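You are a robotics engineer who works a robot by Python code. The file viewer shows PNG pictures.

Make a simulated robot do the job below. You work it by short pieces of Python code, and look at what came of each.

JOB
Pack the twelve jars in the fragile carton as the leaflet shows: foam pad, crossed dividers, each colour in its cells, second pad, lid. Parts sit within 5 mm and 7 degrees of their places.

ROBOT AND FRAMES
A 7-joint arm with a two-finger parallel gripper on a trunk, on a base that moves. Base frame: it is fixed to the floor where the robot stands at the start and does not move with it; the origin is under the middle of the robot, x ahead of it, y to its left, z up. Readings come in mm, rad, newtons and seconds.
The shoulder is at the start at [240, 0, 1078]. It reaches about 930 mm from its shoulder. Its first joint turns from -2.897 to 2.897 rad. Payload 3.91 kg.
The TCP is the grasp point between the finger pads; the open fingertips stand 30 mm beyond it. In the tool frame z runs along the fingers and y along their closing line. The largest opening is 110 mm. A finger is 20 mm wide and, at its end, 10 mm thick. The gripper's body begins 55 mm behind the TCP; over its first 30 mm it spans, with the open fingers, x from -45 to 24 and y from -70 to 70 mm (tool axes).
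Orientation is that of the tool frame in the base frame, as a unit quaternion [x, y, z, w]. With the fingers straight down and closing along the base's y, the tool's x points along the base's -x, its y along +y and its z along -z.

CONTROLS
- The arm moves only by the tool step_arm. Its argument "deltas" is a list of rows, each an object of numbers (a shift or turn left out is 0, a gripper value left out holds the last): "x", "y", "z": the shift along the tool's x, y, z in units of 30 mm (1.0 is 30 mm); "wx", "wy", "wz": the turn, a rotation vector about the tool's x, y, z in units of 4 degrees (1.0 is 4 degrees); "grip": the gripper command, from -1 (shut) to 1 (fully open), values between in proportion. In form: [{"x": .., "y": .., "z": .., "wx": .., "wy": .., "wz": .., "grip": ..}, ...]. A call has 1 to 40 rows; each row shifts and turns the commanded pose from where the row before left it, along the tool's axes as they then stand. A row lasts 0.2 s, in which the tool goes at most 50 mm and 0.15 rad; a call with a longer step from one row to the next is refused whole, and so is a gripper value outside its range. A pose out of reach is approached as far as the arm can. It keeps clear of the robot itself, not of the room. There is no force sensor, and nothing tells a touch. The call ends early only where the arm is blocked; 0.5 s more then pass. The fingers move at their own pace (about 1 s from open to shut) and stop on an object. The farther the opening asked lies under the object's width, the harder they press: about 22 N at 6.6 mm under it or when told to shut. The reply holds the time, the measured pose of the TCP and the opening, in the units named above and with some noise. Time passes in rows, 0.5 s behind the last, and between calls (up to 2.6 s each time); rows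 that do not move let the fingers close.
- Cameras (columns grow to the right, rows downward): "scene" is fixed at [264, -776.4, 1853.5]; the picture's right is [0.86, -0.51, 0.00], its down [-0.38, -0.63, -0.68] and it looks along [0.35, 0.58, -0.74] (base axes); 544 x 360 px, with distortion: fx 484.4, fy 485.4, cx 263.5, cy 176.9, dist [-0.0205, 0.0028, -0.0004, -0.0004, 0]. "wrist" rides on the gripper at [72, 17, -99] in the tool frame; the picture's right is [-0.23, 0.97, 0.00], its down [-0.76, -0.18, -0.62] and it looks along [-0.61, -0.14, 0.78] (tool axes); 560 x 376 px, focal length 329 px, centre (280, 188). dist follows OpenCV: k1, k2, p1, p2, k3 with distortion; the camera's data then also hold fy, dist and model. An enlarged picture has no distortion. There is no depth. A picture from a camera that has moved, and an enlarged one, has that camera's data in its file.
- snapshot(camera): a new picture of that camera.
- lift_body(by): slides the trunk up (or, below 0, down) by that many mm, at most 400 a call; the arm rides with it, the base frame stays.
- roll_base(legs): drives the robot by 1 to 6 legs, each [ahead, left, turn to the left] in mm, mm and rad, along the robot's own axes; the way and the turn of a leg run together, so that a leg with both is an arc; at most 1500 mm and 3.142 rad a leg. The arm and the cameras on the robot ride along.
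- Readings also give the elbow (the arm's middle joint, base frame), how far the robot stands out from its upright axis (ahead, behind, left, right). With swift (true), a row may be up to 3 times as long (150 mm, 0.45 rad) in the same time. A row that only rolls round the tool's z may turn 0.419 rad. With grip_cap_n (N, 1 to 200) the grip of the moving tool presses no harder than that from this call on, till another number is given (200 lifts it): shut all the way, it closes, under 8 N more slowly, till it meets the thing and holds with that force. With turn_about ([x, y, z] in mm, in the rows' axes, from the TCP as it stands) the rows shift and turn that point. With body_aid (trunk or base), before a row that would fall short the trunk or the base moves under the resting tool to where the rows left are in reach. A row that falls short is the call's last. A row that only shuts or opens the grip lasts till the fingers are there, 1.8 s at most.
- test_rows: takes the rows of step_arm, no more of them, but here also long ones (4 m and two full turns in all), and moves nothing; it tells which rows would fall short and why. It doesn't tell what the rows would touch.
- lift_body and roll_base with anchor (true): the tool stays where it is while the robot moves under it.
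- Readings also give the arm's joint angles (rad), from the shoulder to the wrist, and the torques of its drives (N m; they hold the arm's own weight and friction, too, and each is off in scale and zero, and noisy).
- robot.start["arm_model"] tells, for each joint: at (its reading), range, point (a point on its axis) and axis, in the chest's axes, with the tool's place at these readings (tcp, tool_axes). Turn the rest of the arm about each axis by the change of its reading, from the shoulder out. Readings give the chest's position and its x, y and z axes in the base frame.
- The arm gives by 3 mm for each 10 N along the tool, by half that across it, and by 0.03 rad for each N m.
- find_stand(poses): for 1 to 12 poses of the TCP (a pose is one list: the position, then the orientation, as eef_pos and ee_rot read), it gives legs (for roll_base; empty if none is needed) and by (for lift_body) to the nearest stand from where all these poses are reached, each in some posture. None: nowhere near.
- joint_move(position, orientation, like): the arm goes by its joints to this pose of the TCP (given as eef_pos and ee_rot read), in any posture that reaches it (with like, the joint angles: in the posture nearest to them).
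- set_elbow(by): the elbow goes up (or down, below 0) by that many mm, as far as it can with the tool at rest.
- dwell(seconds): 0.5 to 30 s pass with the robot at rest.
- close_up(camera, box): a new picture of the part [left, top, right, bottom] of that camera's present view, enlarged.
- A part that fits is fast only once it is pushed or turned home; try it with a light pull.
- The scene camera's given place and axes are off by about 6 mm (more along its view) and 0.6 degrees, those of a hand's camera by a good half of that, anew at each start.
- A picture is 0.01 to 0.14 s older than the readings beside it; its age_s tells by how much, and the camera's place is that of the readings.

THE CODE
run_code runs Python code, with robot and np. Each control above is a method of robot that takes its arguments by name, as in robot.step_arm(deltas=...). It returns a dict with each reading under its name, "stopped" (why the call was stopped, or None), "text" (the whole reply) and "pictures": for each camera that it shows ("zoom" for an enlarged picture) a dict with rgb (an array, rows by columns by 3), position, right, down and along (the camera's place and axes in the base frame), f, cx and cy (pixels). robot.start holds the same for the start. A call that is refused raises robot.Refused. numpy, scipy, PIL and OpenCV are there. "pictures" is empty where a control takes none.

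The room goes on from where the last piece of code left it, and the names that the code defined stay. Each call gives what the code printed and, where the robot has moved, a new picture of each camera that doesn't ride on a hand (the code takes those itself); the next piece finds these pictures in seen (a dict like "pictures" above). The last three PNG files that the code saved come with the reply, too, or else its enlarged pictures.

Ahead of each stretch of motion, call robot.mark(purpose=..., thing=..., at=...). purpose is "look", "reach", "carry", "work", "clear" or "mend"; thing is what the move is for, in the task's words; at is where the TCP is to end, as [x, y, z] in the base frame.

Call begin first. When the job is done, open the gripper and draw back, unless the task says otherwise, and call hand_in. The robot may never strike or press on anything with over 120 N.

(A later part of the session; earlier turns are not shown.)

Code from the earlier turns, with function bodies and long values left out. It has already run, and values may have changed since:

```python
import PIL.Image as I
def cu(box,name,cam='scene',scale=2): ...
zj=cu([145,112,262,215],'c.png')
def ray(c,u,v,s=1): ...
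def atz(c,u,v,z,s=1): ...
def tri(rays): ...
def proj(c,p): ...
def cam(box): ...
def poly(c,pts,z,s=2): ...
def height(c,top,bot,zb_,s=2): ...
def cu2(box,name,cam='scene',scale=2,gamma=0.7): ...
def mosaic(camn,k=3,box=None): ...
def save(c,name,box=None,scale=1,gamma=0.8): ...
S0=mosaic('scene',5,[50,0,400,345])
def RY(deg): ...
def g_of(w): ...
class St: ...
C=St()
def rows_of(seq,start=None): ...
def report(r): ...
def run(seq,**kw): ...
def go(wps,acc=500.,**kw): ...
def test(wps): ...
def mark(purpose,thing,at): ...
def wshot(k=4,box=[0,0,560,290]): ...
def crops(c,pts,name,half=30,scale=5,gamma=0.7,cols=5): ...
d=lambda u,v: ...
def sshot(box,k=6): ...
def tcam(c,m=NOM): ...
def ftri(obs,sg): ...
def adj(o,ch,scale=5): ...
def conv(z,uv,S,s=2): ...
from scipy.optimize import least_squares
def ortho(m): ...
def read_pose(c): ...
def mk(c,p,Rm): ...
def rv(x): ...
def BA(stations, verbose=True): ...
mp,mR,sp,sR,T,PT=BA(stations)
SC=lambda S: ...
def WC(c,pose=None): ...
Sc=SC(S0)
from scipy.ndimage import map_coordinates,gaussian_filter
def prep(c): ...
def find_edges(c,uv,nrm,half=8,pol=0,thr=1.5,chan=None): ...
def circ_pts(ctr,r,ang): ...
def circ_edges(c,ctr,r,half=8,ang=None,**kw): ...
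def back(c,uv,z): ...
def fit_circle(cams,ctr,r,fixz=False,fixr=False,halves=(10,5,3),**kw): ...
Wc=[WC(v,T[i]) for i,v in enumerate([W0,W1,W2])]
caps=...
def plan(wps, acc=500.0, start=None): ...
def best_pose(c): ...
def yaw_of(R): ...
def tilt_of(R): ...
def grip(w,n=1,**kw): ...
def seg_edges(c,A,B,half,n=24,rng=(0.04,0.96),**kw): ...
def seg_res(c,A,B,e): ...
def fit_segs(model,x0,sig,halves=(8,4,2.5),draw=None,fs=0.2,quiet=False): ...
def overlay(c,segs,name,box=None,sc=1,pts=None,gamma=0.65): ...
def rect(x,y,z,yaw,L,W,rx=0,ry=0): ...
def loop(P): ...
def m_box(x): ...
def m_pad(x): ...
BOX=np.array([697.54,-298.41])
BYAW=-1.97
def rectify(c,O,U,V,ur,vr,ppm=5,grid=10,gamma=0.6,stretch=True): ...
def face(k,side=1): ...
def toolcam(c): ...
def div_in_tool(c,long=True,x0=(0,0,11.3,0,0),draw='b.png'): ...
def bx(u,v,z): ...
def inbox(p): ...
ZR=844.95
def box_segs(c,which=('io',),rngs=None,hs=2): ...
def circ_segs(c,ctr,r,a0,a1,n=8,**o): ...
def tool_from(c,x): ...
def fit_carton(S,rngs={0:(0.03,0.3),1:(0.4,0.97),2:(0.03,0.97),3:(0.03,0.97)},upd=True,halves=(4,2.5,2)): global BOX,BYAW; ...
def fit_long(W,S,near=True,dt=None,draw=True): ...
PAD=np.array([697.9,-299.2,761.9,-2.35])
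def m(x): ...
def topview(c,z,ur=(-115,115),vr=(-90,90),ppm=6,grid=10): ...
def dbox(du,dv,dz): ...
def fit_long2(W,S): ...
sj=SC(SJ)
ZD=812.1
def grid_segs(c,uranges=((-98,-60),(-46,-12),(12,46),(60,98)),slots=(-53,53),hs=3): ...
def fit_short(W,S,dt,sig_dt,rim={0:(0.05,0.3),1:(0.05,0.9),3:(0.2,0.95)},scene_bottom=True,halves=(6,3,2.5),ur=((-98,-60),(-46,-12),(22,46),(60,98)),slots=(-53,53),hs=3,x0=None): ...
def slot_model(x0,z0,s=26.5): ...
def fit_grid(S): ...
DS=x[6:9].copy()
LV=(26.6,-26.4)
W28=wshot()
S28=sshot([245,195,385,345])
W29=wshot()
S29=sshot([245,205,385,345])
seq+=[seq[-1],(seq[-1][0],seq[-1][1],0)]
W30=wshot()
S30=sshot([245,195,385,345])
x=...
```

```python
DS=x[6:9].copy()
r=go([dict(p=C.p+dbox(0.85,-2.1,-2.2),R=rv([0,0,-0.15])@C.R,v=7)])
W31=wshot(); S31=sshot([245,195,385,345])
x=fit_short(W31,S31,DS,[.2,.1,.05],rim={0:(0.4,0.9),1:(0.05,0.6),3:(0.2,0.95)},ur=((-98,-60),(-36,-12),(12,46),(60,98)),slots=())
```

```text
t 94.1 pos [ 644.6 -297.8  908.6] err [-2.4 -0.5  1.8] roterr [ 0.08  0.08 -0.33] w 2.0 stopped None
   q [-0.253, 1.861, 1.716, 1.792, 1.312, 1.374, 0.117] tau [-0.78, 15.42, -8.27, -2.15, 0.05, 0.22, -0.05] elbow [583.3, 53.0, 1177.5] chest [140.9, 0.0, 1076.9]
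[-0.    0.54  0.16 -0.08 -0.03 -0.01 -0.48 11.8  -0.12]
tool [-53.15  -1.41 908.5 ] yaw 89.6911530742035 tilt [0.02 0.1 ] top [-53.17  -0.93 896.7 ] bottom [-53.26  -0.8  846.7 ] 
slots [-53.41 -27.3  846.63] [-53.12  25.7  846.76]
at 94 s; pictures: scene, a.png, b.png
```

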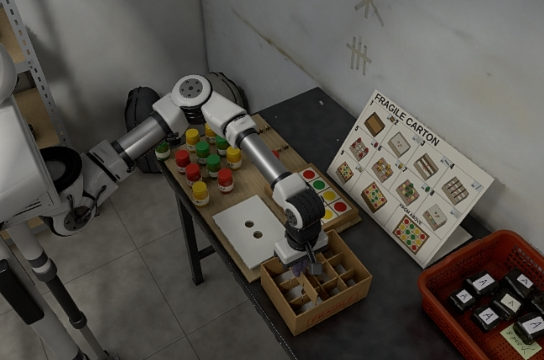

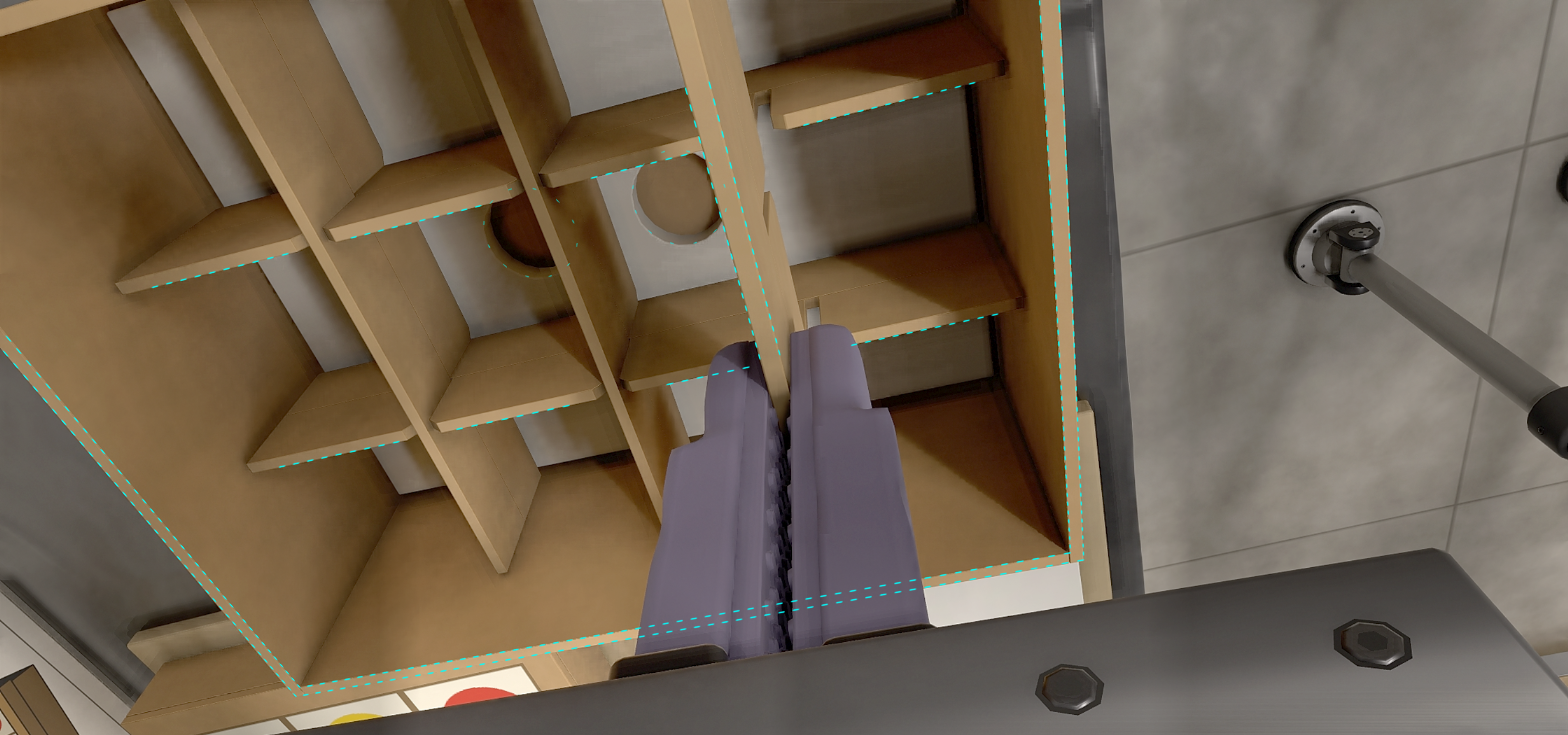

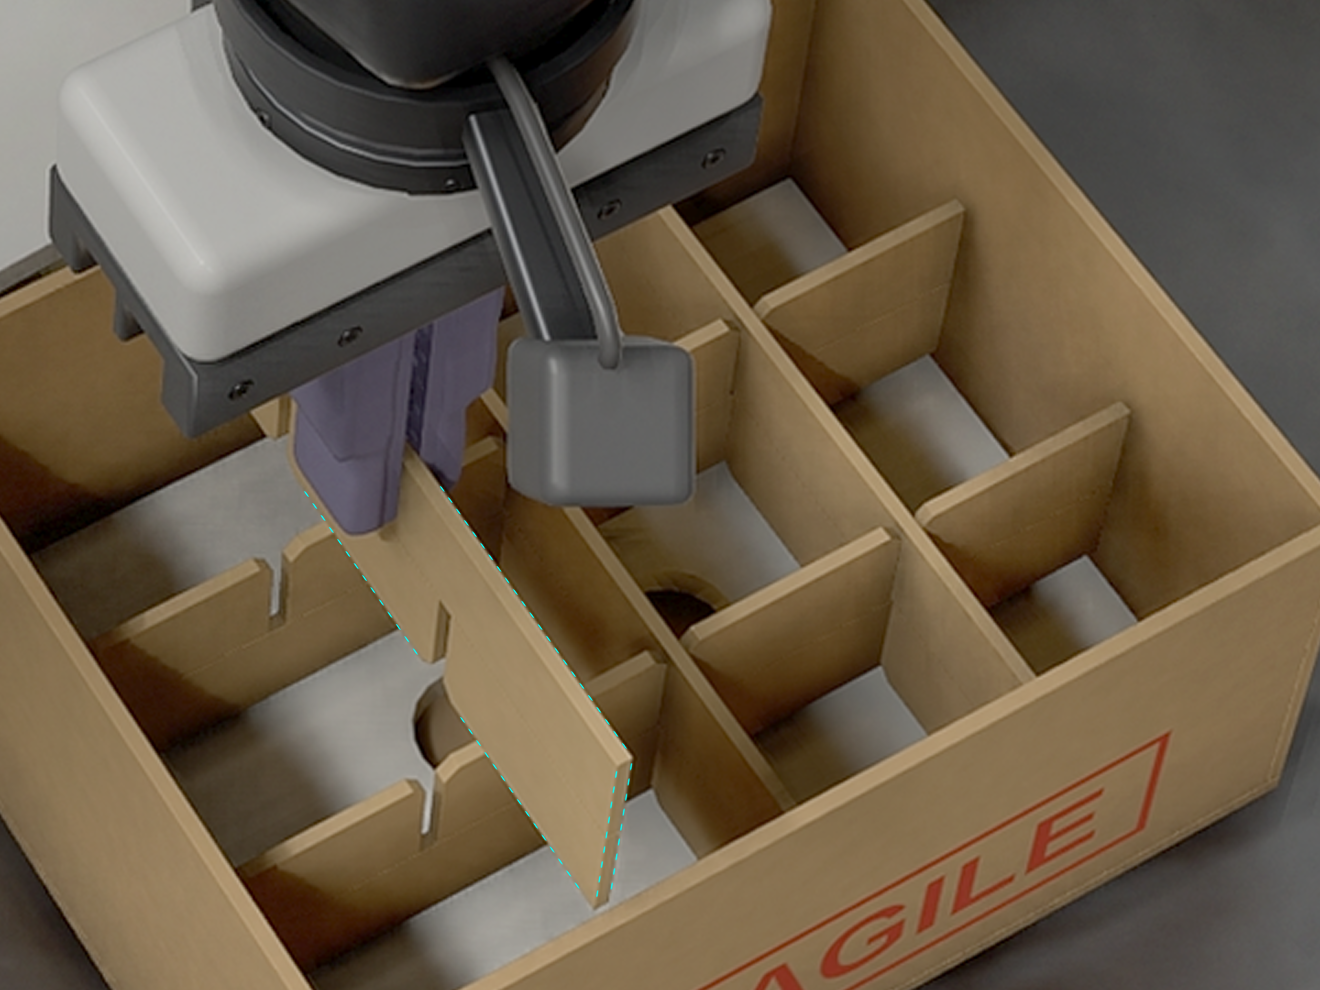

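```python
DS=x[6:9].copy()
r=go([dict(p=C.p+dbox(0,0.35,-0.5),R=rv([0,0,0.15])@C.R,v=4),dict(p=C.p+dbox(0,0.35,-7),v=12),dict(p=C.p+dbox(0,0.35,-32),v=30)],acc=120)
W32=wshot(); S32=sshot([245,195,385,345]); fit_carton(S32,rngs={1:(0.03,0.97),2:(0.03,0.97),3:(0.03,0.6)})
x=fit_short(W32,S32,DS,[.1,.1,.05],rim={1:(0.05,0.3),3:(0.2,0.9)},scene_bottom=False,ur=((-98,-70),(-30,-12),(12,46),(60,98)),slots=())
```

```text
t 96.3 pos [ 646.2 -295.9  879.3] err [-0.8  1.1  4.5] roterr [ 0.16 -0.   -0.48] w 2.0 stopped None
   q [-0.246, 1.824, 1.763, 1.799, 1.36, 1.333, 0.105] tau [-0.88, 15.22, -8.11, -2.07, 0.06, 0.15, 0.04] elbow [587.1, 49.6, 1160.8] chest [140.8, 0.1, 1076.9]
carton [ 698.71 -298.13   -1.86]
[-0.08  0.14  0.07  0.01  0.07  0.01 -0.45 11.82 -0.12]
tool [-52.53   0.01 878.39] yaw 89.60817837555733 tilt [0.13 0.1 ] top [-52.55   0.49 866.58] bottom [-52.64   0.71 816.58] 
slots [-52.83 -25.79 816.46] [-52.46  27.21 816.69]
at 96 s; pictures: scene, a.png, b.png
```

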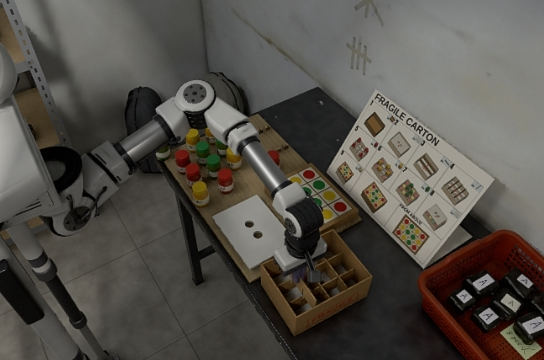

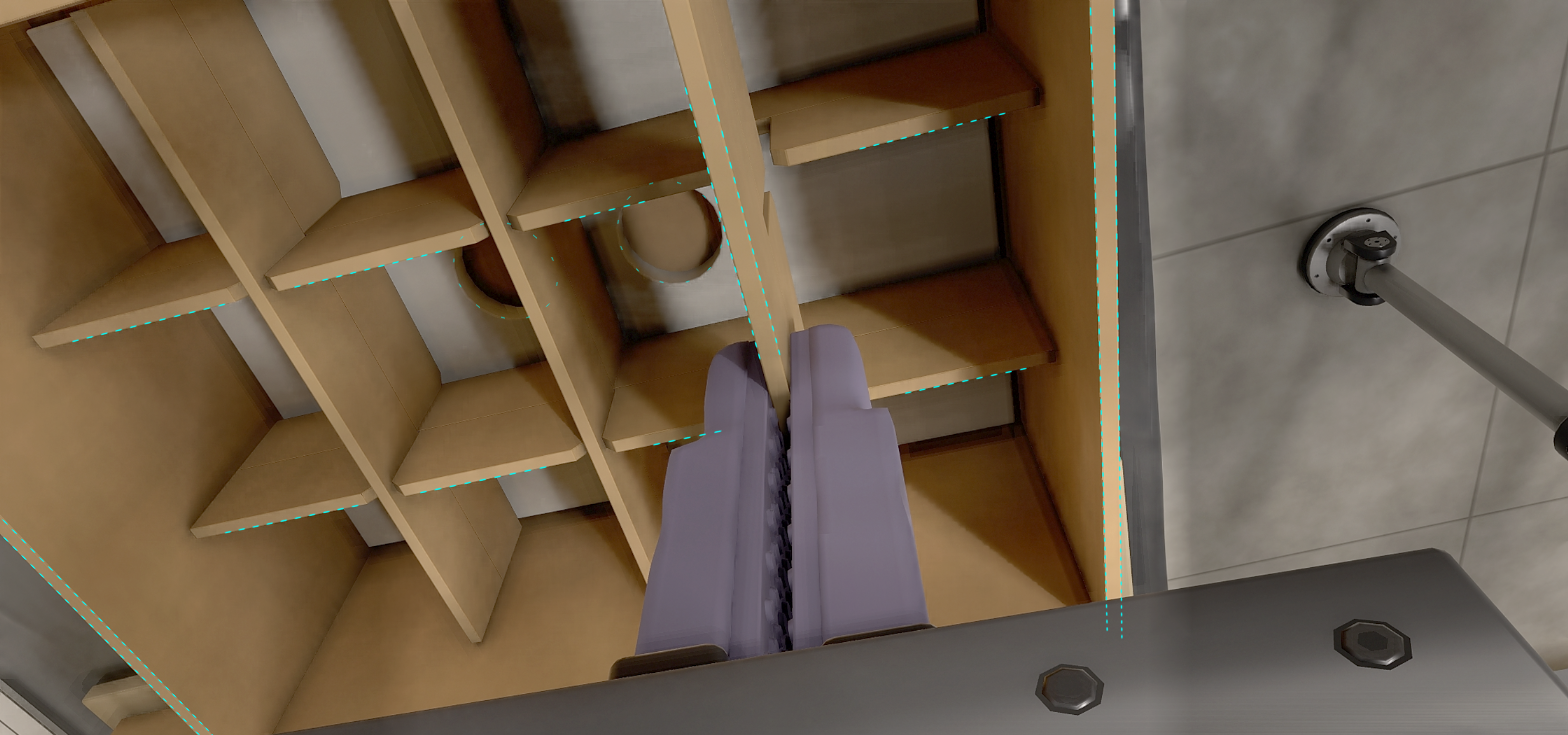

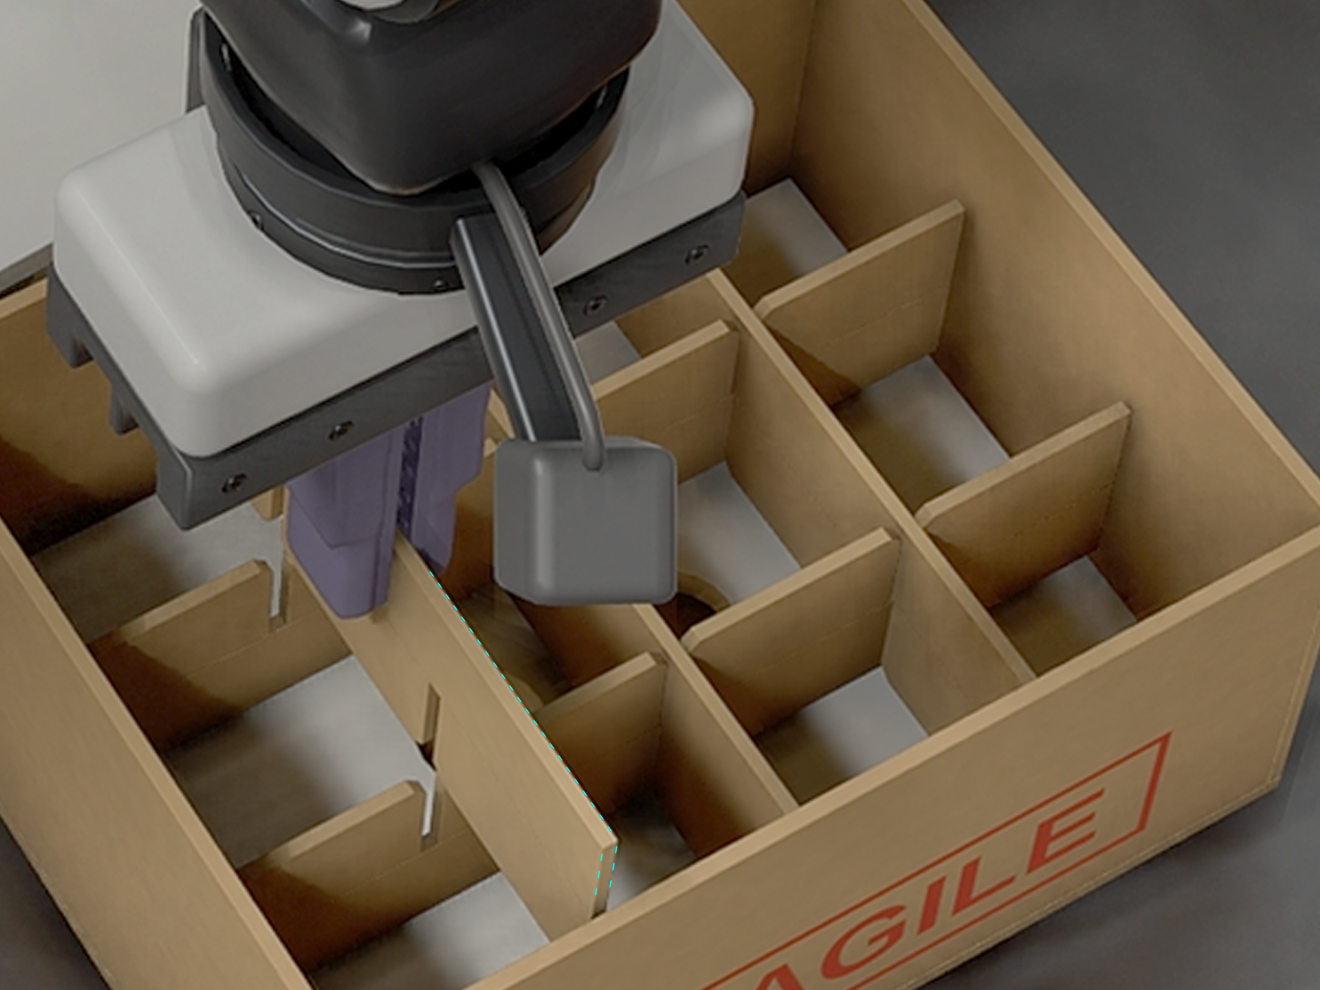

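```python
PAD[1]-=0.17
r=go([dict(p=C.p+dbox(-0.6,-0.45,-3),R=rv([0,0,0.25])@C.R,v=8),dict(p=C.p+dbox(-0.6,-0.45,-54.3),v=20)],acc=100)
W33=wshot(); S33=sshot([245,195,385,345]); fit_carton(S33,rngs={1:(0.03,0.97),2:(0.03,0.97),3:(0.03,0.5)})
x=fit_short(W33,S33,DS,[.1,.5,.05],rim={3:(0.3,0.7)},scene_bottom=False,ur=((-98,-76),(-30,-12),(12,46)),slots=())
```

```text
t 99.7 pos [ 645.1 -298.8  822.7] err [-1.3 -1.4  2.2] roterr [ 0.    0.16 -0.08] w 2.0 stopped None
   q [-0.218, 1.751, 1.848, 1.785, 1.445, 1.264, 0.077] tau [-0.94, 15.25, -8.05, -1.53, 0.12, 0.12, 0.01] elbow [595.2, 45.5, 1133.0] chest [140.7, 0.2, 1077.0]
carton [ 698.64 -298.82   -1.68]
[-0.17  1.4   1.2   0.02  0.04 -0.11 -0.46 11.94 -0.12]
tool [-53.02  -0.83 823.74] yaw 89.84149283242377 tilt [0.05 0.2 ] top [-53.06  -0.36 811.8 ] bottom [-53.23  -0.22 761.8 ] 
slots [-53.3  -26.72 761.73] [-53.15  26.28 761.88]
at 100 s; pictures: scene, a.png, b.png
```

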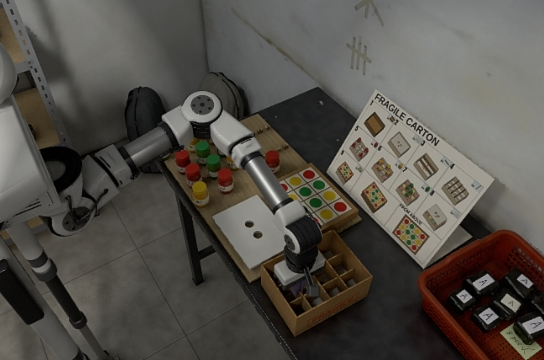

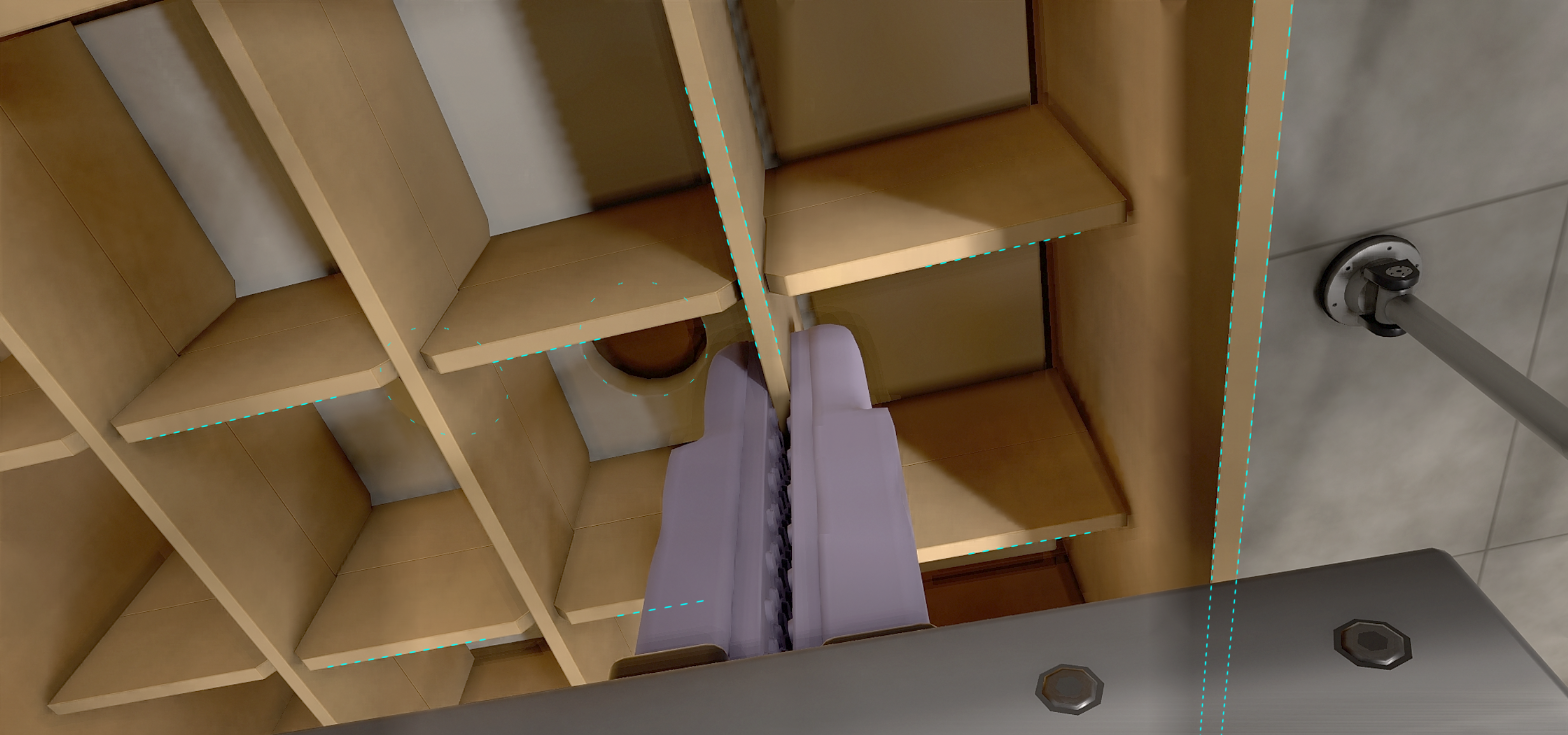

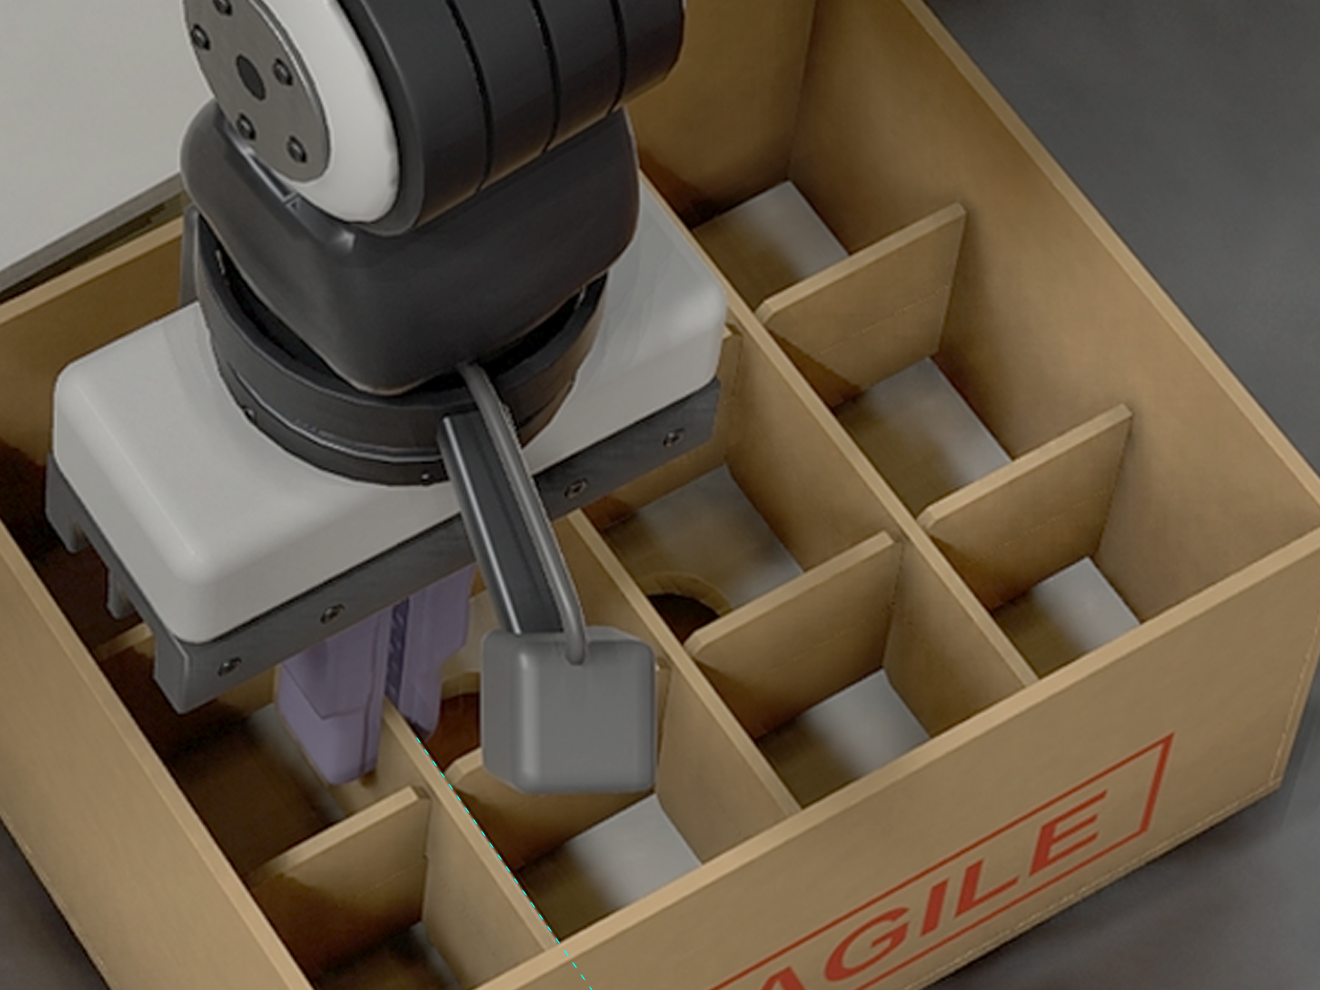

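```python
PAD[:2]+=[-0.07,-0.69]; PAD[3]+=0.18
def sil_ang(c,ctr):
    dd=np.array(ctr)[:2]-c['position'][:2]; return np.arctan2(dd[1],dd[0])
def fit_cap(cams,ctr,z=830.,r=20.,fixz=True,fixr=True,halves=(8,4,2.5),span=115):
    x=np.array([ctr[0],ctr[1],z,r],float); x0=x.copy()
    for h in halves:
        E=[circ_edges(c,x[:3],x[3],h*(c['f']/1300 if c.get('cam')=='wrist' else 1),ang=sil_ang(c,x)+np.radians(np.linspace(-span+25,span-25,50)),thr=1.0) for c in cams]
        def res(y): return np.concatenate([np.linalg.norm(back(c,e,y[2])[:,:2]-y[:2],axis=1)-y[3] for c,e in zip(cams,E) if len(e)]+[[(y[2]-x0[2])*(100 if fixz else 0.001),(y[3]-x0[3])*(100 if fixr else 0.001)]])
        s=least_squares(res,x,loss='cauchy',f_scale=0.2); x=s.x
    return x,round(float(np.median(abs(s.fun))),2),[len(e) for e in E]
for k,ctr in dict(Gc=(668.4,186.6),Y4=(738.3,188.9),Gb=(666.9,257),R1=(596.9,256),R2=(599,186)).items():
    print(k,fit_cap([sj,Wc[0],Wc[1]] if k in('Gc','Y4') else [sj,Wc[0]],ctr,fixz=False,fixr=False))
xj=fit_cap([Wc[1]],(668.4,186.6),829.8)[0]; print(xj)
c=Wc[1]; segs=[]
for z,r_ in ((829.8,20),(816,20),(808,22.5),(787,22.5),(769,22.5),(759.8,21)):
    P=circ_pts([xj[0],xj[1],z],r_,np.linspace(0,6.283,40)); segs+=[(P[i],P[i+1]) for i in range(39)]
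overlay(c,segs,'a.png',[1700,200,2140,600],2.6)
xj=fit_cap([sj],(825.5,107),829.8)[0]; print(xj); segs=[]
for z,r_ in ((829.8,20),(816,20),(808,22.5),(787,22.5),(769,22.5),(759.8,21)):
    P=circ_pts([xj[0],xj[1],z],r_,np.linspace(0,6.283,40)); segs+=[(P[i],P[i+1]) for i in range(39)]
overlay(sj,segs,'b.png',[690,315,840,495],6)
```

```text
Gc (array([667.95, 186.33, 830.76,  20.02]), 0.14, [49, 48, 49])
Y4 (array([737.56, 187.65, 831.45,  20.09]), 0.13, [50, 12, 50])
Gb (array([665.61, 255.78, 831.75,  20.01]), 0.11, [50, 48])
R1 (array([595.78, 254.09, 831.51,  19.94]), 0.06, [50, 46])
R2 (array([597.66, 184.53, 830.96,  20.02]), 0.15, [50, 46])
[668.63 186.97 829.8   20.  ]
[829.73 109.41 829.8   20.  ]
at 100 s; pictures: a.png, b.png
```

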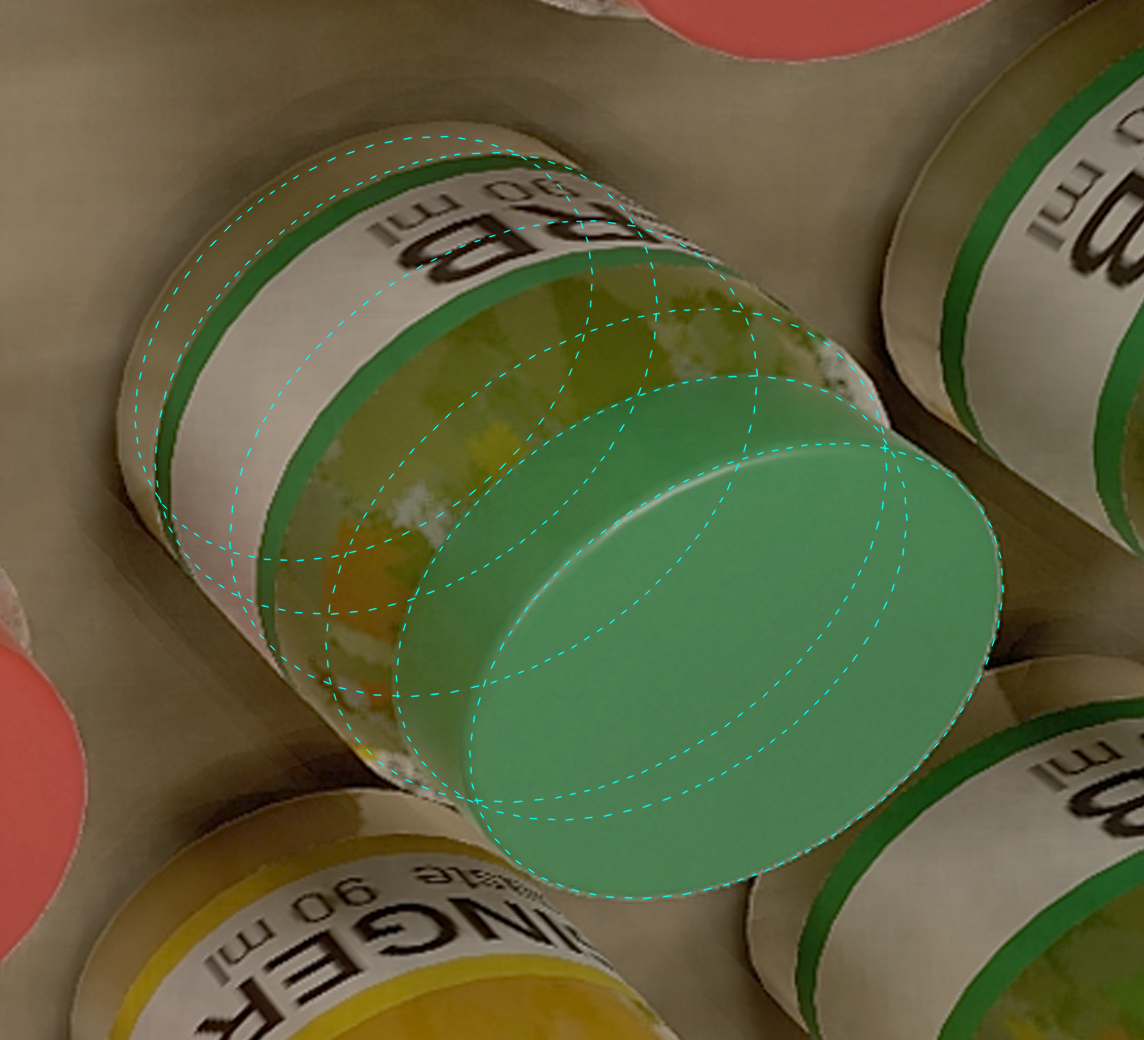

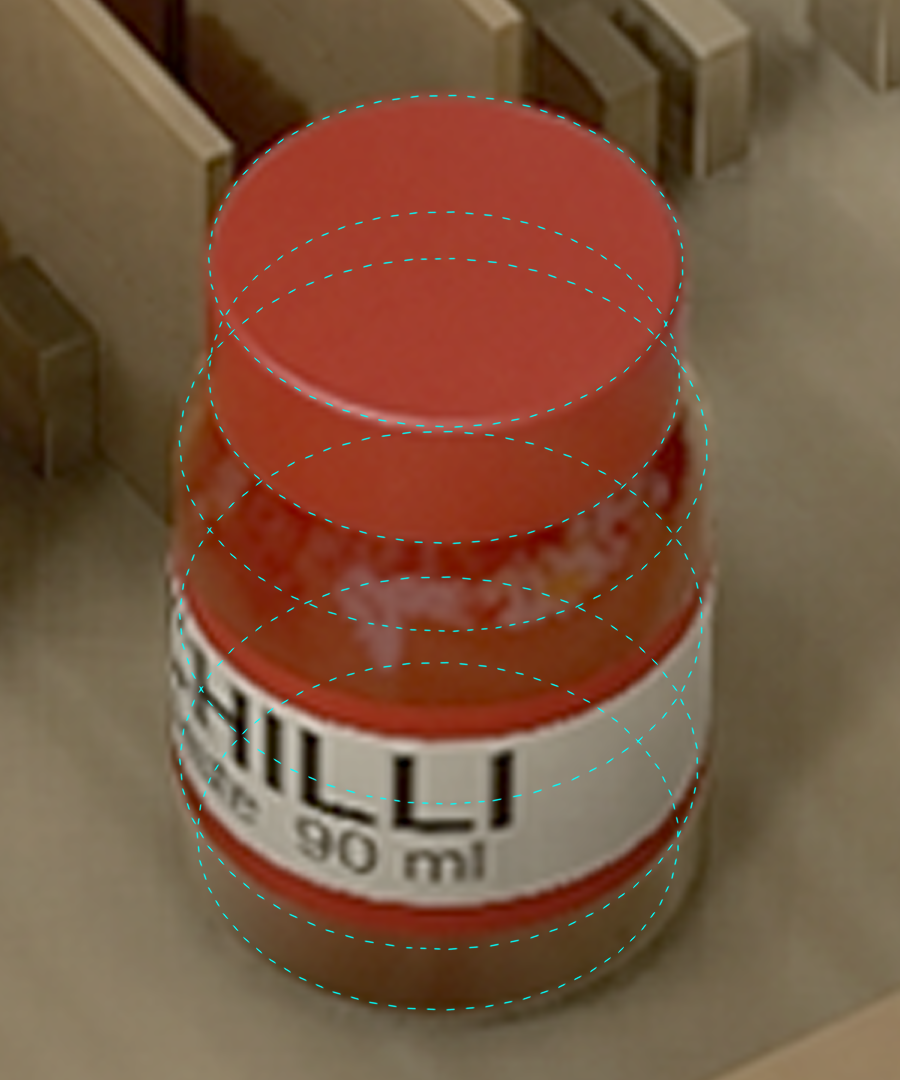

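```python
def clearance(cell,psi,s,others,w=43.5,shift=(0,0)):
    ex=-np.array([np.cos(np.radians(psi)),np.sin(np.radians(psi))]); ey=np.array([-np.sin(np.radians(psi)),np.cos(np.radians(psi))])
    c=np.array(cell)+shift-s*ex; out=[]
    for sg in (1,-1):
        for a in (-10,10):
            for b in (w/2,w/2+10.4):
                q=c+a*ex+sg*b*ey; out+=[105.2-abs(q[0]),78.75-abs(q[1])]
        for o in others:
            dd=np.array(o)-c; da=max(abs(dd@ex)-10,0); db=max(abs(sg*dd@ey-(w/2+5.2))-5.2,0); out.append(np.hypot(da,db)-20)
    return min(out)
ORDER=[('R',(79.5,53)),('R',(79.5,-53)),('R',(-79.5,53)),('R',(-79.5,-53)),('Y',(79.5,0)),('Y',(-79.5,0)),('Y',(26.5,53)),('Y',(-26.5,-53)),('G',(-26.5,53)),('G',(26.5,-53)),('G',(26.5,0)),('G',(-26.5,0))]
placed=[]
for col,cell in ORDER:
    for smax in (0,3,6):
        best=sorted([(round(clearance(cell,psi,s,placed),1),-abs(s),psi,s) for psi in range(-10,171,5) for s in range(-smax,smax+1)],reverse=True)
        print(col,cell,smax,[(float(b[0]),b[2],b[3]) for b in best[:4]])
    placed.append(cell)
```

```text
R (79.5, 53) 0 [(-4.1, 135, 0), (-4.1, 45, 0), (-5.3, 140, 0), (-5.3, 40, 0)]
R (79.5, 53) 3 [(-2.0, 45, -3), (-2.7, 45, -2), (-3.4, 45, -1), (-3.4, 50, -3)]
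R (79.5, 53) 6 [(0.1, 45, -6), (-0.6, 45, -5), (-1.3, 45, -4), (-1.4, 40, -6)]
R (79.5, -53) 0 [(-4.1, 135, 0), (-4.1, 45, 0), (-5.3, 140, 0), (-5.3, 40, 0)]
R (79.5, -53) 3 [(-2.0, 135, 3), (-2.7, 135, 2), (-3.4, 135, 1), (-3.4, 140, 3)]
R (79.5, -53) 6 [(0.1, 135, 6), (-0.6, 135, 5), (-1.3, 135, 4), (-1.4, 140, 6)]
R (-79.5, 53) 0 [(-4.1, 135, 0), (-4.1, 45, 0), (-5.3, 140, 0), (-5.3, 40, 0)]
R (-79.5, 53) 3 [(-2.0, 135, -3), (-2.7, 135, -2), (-3.4, 135, -1), (-3.4, 140, -3)]
R (-79.5, 53) 6 [(0.1, 135, -6), (-0.6, 135, -5), (-1.3, 135, -4), (-1.4, 140, -6)]
R (-79.5, -53) 0 [(-4.1, 135, 0), (-4.1, 45, 0), (-5.3, 140, 0), (-5.3, 40, 0)]
R (-79.5, -53) 3 [(-2.0, 45, 3), (-2.7, 45, 2), (-3.4, 45, 1), (-3.4, 50, 3)]
R (-79.5, -53) 6 [(0.1, 45, 6), (-0.6, 45, 5), (-1.3, 45, 4), (-1.4, 40, 6)]
Y (79.5, 0) 0 [(1.0, 150, 0), (1.0, 30, 0), (0.9, 0, 0), (0.6, 5, 0)]
Y (79.5, 0) 3 [(1.0, 150, 0), (1.0, 30, 0), (0.9, 0, 0), (0.9, 0, 1)]
Y (79.5, 0) 6 [(1.0, 150, 0), (1.0, 30, 0), (0.9, 0, 0), (0.9, 0, 1)]
Y (-79.5, 0) 0 [(1.0, 150, 0), (1.0, 30, 0), (0.9, 0, 0), (0.6, 5, 0)]
Y (-79.5, 0) 3 [(1.0, 150, 0), (1.0, 30, 0), (0.9, 0, 0), (0.9, 0, 1)]
Y (-79.5, 0) 6 [(1.0, 150, 0), (1.0, 30, 0), (0.9, 0, 0), (0.9, 0, 1)]
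Y (26.5, 53) 0 [(1.0, 120, 0), (1.0, 60, 0), (0.9, 90, 0), (0.6, 95, 0)]
Y (26.5, 53) 3 [(3.6, 60, -3), (2.7, 60, -2), (2.1, 65, -3), (1.9, 60, -1)]
Y (26.5, 53) 6 [(6.2, 60, -6), (5.3, 60, -5), (4.5, 60, -4), (4.3, 65, -6)]
Y (-26.5, -53) 0 [(1.0, 120, 0), (1.0, 60, 0), (0.9, 90, 0), (0.6, 95, 0)]
Y (-26.5, -53) 3 [(3.6, 60, 3), (2.7, 60, 2), (2.1, 65, 3), (1.9, 60, 1)]
Y (-26.5, -53) 6 [(6.2, 60, 6), (5.3, 60, 5), (4.5, 60, 4), (4.3, 65, 6)]
G (-26.5, 53) 0 [(1.0, 120, 0), (1.0, 60, 0), (0.9, 90, 0), (0.6, 95, 0)]
G (-26.5, 53) 3 [(1.0, 120, 0), (1.0, 60, 0), (0.9, 90, 0), (0.9, 90, 1)]
G (-26.5, 53) 6 [(1.0, 120, 0), (1.0, 60, 0), (0.9, 90, 0), (0.9, 90, 1)]
G (26.5, -53) 0 [(1.0, 120, 0), (1.0, 60, 0), (0.9, 90, 0), (0.6, 95, 0)]
G (26.5, -53) 3 [(1.0, 120, 0), (1.0, 60, 0), (0.9, 90, 0), (0.9, 90, 1)]
G (26.5, -53) 6 [(1.0, 120, 0), (1.0, 60, 0), (0.9, 90, 0), (0.9, 90, 1)]
G (26.5, 0) 0 [(8.0, 135, 0), (8.0, 45, 0), (5.5, 140, 0), (5.5, 130, 0)]
G (26.5, 0) 3 [(8.0, 135, 0), (8.0, 45, 0), (7.7, 130, 3), (7.7, 50, -3)]
G (26.5, 0) 6 [(8.0, 135, 0), (8.0, 45, 0), (7.8, 125, 5), (7.8, 55, -5)]
G (-26.5, 0) 0 [(8.0, 135, 0), (8.0, 45, 0), (5.5, 140, 0), (5.5, 130, 0)]
G (-26.5, 0) 3 [(8.0, 135, 0), (8.0, 45, 0), (7.0, 135, 1), (7.0, 135, -1)]
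G (-26.5, 0) 6 [(8.0, 135, 0), (8.0, 45, 0), (7.0, 135, 1), (7.0, 135, -1)]
at 100 s; pictures: none, as the robot has not moved
```

```python
JARS={}
for k,uv in caps.items():
    p0=back(Sc,conv(zj,uv,S0),831)[0] if k!='R4' else np.array([829.2,108.4,831])
    JARS[k]=fit_cap([sj],p0,831.3,halves=(5,3,2.5))[0][:2]
print({k:v.round(1).tolist() for k,v in JARS.items()})
PLACED={}
def hit_box(o,P,lo,hi):
    dd=P-o
    with np.errstate(divide='ignore',invalid='ignore'):
        t1=(np.array(lo)-o)/dd; t2=(np.array(hi)-o)/dd
    tn=np.nanmax(np.minimum(t1,t2),1); tf=np.nanmin(np.maximum(t1,t2),1)
    return (tn<tf)&(tf>0)&(tn<1-1.5/np.linalg.norm(dd,axis=1))
def hit_cyl(o,P,c,r,z0,z1):
    dd=P-o; e=o[:2]-np.array(c); a=(dd[:,:2]**2).sum(1)+1e-9; b=dd[:,:2]@e; D=b*b-a*(e@e-r*r); s=np.sqrt(np.maximum(D,0))
    ta,tb=(z0-o[2])/dd[:,2],(z1-o[2])/dd[:,2]
    tn=np.maximum((-b-s)/a,np.minimum(ta,tb)); tf=np.minimum((-b+s)/a,np.maximum(ta,tb))
    return (D>0)&(tn<tf)&(tf>0)&(tn<1)
def occl_tool(o,P,w,held=None,m=1.5):
    h=hit_box(o,P,(-46,-72,-140),(26,72,-53))
    for sg in (1,-1):
        ys=sorted([sg*(w/2-m),sg*(w/2+10.5+m)]); h|=hit_box(o,P,(-10-m,ys[0],-55),(10+m,ys[1],30+m))
        ys=sorted([sg*(w/2-m),sg*(w/2+17+m)]); h|=hit_box(o,P,(-10-m,ys[0],-55),(10+m,ys[1],2+m))
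        ys=sorted([sg*(w/2-m),sg*(w/2+19+m)]); h|=hit_box(o,P,(-14,ys[0],-55),(14,ys[1],-40))
    if held is not None: h|=hit_cyl(o,P,held[:2],21.5,held[2]-1,held[2]+16)|hit_cyl(o,P,held[:2],25,held[2]+15,held[2]+73)
    return h
def carton_pts(step=5):
    pts=[];tg=[];wt=[]
    def add(a,b,w=1):
        a,b=np.array(a,float),np.array(b,float); n=max(2,int(np.linalg.norm(b-a)/step))
        for s in np.linspace(0,1,n): pts.append(a+s*(b-a)); tg.append((b-a)/np.linalg.norm(b-a)); wt.append(w)
    for L,Wd in ((108.3,81.85),(105.2,78.75)):
        for s in (1,-1): add((-100,s*Wd,ZR),(100,s*Wd,ZR)); add((s*L,-73,ZR),(s*L,73,ZR))
    for v in LV:
        for a,b in ((-100,-61),(-45,-8),(8,45),(61,100)):
            for e in (1.5,-1.5): add((a,v+e,ZD),(b,v+e,ZD),0.7)
    for u in SU:
        for a,b in ((-74,-31),(-22,22),(31,74)):
            for e in (1.5,-1.5): add((u+e,a,ZD),(u+e,b,ZD),0.7)
    return np.array(pts),np.array(tg),np.array(wt)
SU=(-53.3,-0.3,52.8)
def localize(W,held=None,draw='a.png',halves=(16,7,4),grid=True):
    Pb,Tg,wt=carton_pts(); Rb=rv([0,0,BYAW]); 
    if not grid: k=Pb[:,2]>840; Pb,Tg,wt=Pb[k],Tg[k],wt[k]
    Pw=Pb@Rb.T+np.r_[BOX,0]; Tw=Tg@Rb.T
    x=np.array([0,0,0.7,0,0,0.]); x0=x.copy(); sig=np.array([1,1,1,.12,.12,.12])
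    p,R=tool_from(W,x); cw=WC(W,(p,R)); o=inbox(cw['position'])
    hid=occl_tool(mp,(Pw-p)@R,W['read']['gripper_width'],held)
    for lo,hi in (((-108.3,78.75,750),(108.3,81.85,846)),((-108.3,-81.85,750),(108.3,-78.75,846)),((105.2,-81.85,750),(108.3,81.85,846)),((-108.3,-81.85,750),(-105.2,81.85,846))):
        hid|=hit_box(o,Pb,lo,hi)&(Pb[:,2]<840)
    for c_ in PLACED.values(): hid|=hit_cyl(o,Pb,c_,22,812,835)|hit_cyl(o,Pb,c_,24,813.5,817)
    hid|=((Pw-cw['position'])@cw['along']<30)
    Pw,Tw,wt=Pw[~hid],Tw[~hid],wt[~hid]
    for h in halves:
        cw=WC(W,tool_from(W,x)); uv=proj(cw,Pw); t=proj(cw,Pw+Tw)-uv; t/=np.linalg.norm(t,axis=1)[:,None]; n=np.stack([t[:,1],-t[:,0]],1)
        if h>8:
            # coarse: best common image shift
            im=prep(cw); G=np.linalg.norm(np.stack(np.gradient(gaussian_filter(im.mean(2),1.2)),-1),axis=2); G=np.minimum(G,3); best=None
            for dx in np.arange(-2.4,2.41,0.3):
                for dy in np.arange(-2.4,2.41,0.3):
                    for dz in (-1.5,-0.75,0,0.75,1.5):
                        q=proj(cw,Pw-[dx,dy,dz]); sc=map_coordinates(G,[q[:,1],q[:,0]],order=1).sum()*(1-0.006*(dx*dx+dy*dy+dz*dz))
                        if best is None or sc>best[0]: best=(sc,dx,dy,dz)
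            x[:3]+=best[1:]; continue
        e,ok=find_edges(cw,uv,n,h,thr=0.7); scl=((Pw-cw['position'])@cw['along'])/cw['f']
        def res(y): return (((proj(WC(W,tool_from(W,y)),Pw)-e)*n).sum(1)*scl*wt)[ok]
        def rho(y): r=res(y); return np.r_[np.sign(r)*0.2*np.sqrt(np.log1p((r/0.2)**2)),(y-x0)/sig*0.3]
        x=least_squares(rho,x).x
    p,R=tool_from(W,x); cw=WC(W,(p,R)); print('loc',x,'n',ok.sum(),'med',round(float(np.median(abs(res(x)))),2),'| tool',inbox(p),'yaw',round(yaw_of(R)-BYAW,2),'tilt',tilt_of(R))
    W['pose']=(p,R); W['dots']=[proj(cw,Pw)[ok]]
    return p,R
def cap_in_tool(W,x0,halves=(22,8,4),fixz=False):
    c=toolcam(W); x=np.array(x0,float); w=W['read']['gripper_width']
    for h in halves:
        ang=np.radians(np.arange(0,360,4.)); P=circ_pts(x,20,ang); vis=~occl_tool(mp,P,w,m=1.0+h*0.1)
        far=np.cos(ang-np.arctan2(x[1]-mp[1],x[0]-mp[0]))>-0.25
        e1=circ_edges(c,x,20,h,ang=ang[vis&far],thr=1.0)
        e2=circ_edges(c,x,20,h,ang=ang[vis&~far],thr=0.25) if h<5 else np.zeros((0,2))
        P2=circ_pts(x+[0,0,14],20,ang); v2=~occl_tool(mp,P2,w,m=1.0+h*0.1)&(np.cos(ang-np.arctan2(x[1]-mp[1],x[0]-mp[0]))<-0.4)
        e3=circ_edges(c,x+[0,0,14],20,h,ang=ang[v2],thr=0.8)
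        def res(y):
            f=lambda e,z:np.linalg.norm(back(c,e,z)[:,:2]-y[:2],axis=1)-20 if len(e) else np.zeros(0)
            return np.r_[f(e1,y[2]),0.3*f(e2,y[2]),f(e3,y[2]+CAPH),(y[2]-x0[2])*(10 if fixz else 0.1)]
        s=least_squares(res,x,loss='cauchy',f_scale=0.25); x=s.x
    print('cap in tool',x,'n',len(e1),len(e2),len(e3),'med',round(float(np.median(abs(s.fun))),2)); W['capx']=x; return x
CAPH=14.
def ring(ctr,r,n=48):
    P=circ_pts(ctr,r,np.linspace(0,2*np.pi,n+1)); return [(P[i],P[i+1]) for i in range(n)]
def show_jar(W,name,box=[0,0,2240,1050],sc=0.6):
    x=W['capx']; overlay(toolcam(W),ring(x,20)+ring(x+[0,0,14],20)+ring(x+[0,0,63],23.4)+ring(x+[0,0,37],23.4),name,box,sc,pts=W.get('dots'))
def hover_pose(k,psi,s): R=RY(psi); return np.r_[JARS[k]-(R@np.array([s,0,0]))[:2],876.],R
mark('clear','short divider',C.p+[0,0,90])
r=grip(18)
hp,hR=hover_pose('R3',BYAW+45,-6)
mark('reach','red jar',hp-[0,0,24])
r=go([dict(p=C.p+[0,0,28],v=80),dict(p=np.r_[C.p[:2],918],v=200,r=24),dict(p=np.r_[hp[:2],905],R=hR,w=54,gf=0.1,v=230,r=26),dict(p=hp,v=90)])
WA=wshot(); x=cap_in_tool(WA,[-6,0,45]); show_jar(WA,'a.png')
SA=sshot([245,205,385,345]); save(SA,'c.png',None,1.4,0.7); fit_carton(SA)
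```

```text
{'G0': [564.7, 346.9], 'Y1': [664.4, 326.5], 'Y2': [734.4, 328.4], 'Ga': [735.9, 258.2], 'Gb': [665.9, 256.3], 'R1': [595.8, 254.2], 'R2': [597.8, 184.3], 'Gc': [667.8, 185.9], 'Y4': [737.8, 188.1], 'R4': [828.9, 108.1], 'R3': [669.4, 116.1], 'Y3': [582.6, 107.5]}
t 100.5 pos [ 645.4 -298.8  822.3] err [-1.  -1.4  1.8] roterr [ 0.    0.16 -0.16] w 17.8 stopped None
   q [-0.22, 1.751, 1.848, 1.787, 1.445, 1.264, 0.08] tau [-0.35, 16.49, -8.2, -1.39, -0.01, 0.28, -0.02] elbow [596.6, 42.5, 1129.7] chest [140.8, 0.1, 1076.9]
t 104.2 pos [663.5 111.1 878.8] err [-1.6 -0.8  2.8] roterr [-0.36 -0.02  0.  ] w 54.2 stopped None
   q [-1.272, 1.751, 1.665, 2.037, 1.45, 1.403, 1.639] tau [-0.31, 14.41, -8.42, -1.51, -0.11, 0.36, 0.05] elbow [377.9, 332.1, 1140.5] chest [140.8, 0.1, 1077.0]
cap in tool [-6.69 -0.38 49.36] n 52 24 30 med 0.06
carton [ 698.63 -298.86   -1.63]
at 104 s; pictures: scene, a.png, c.png
```

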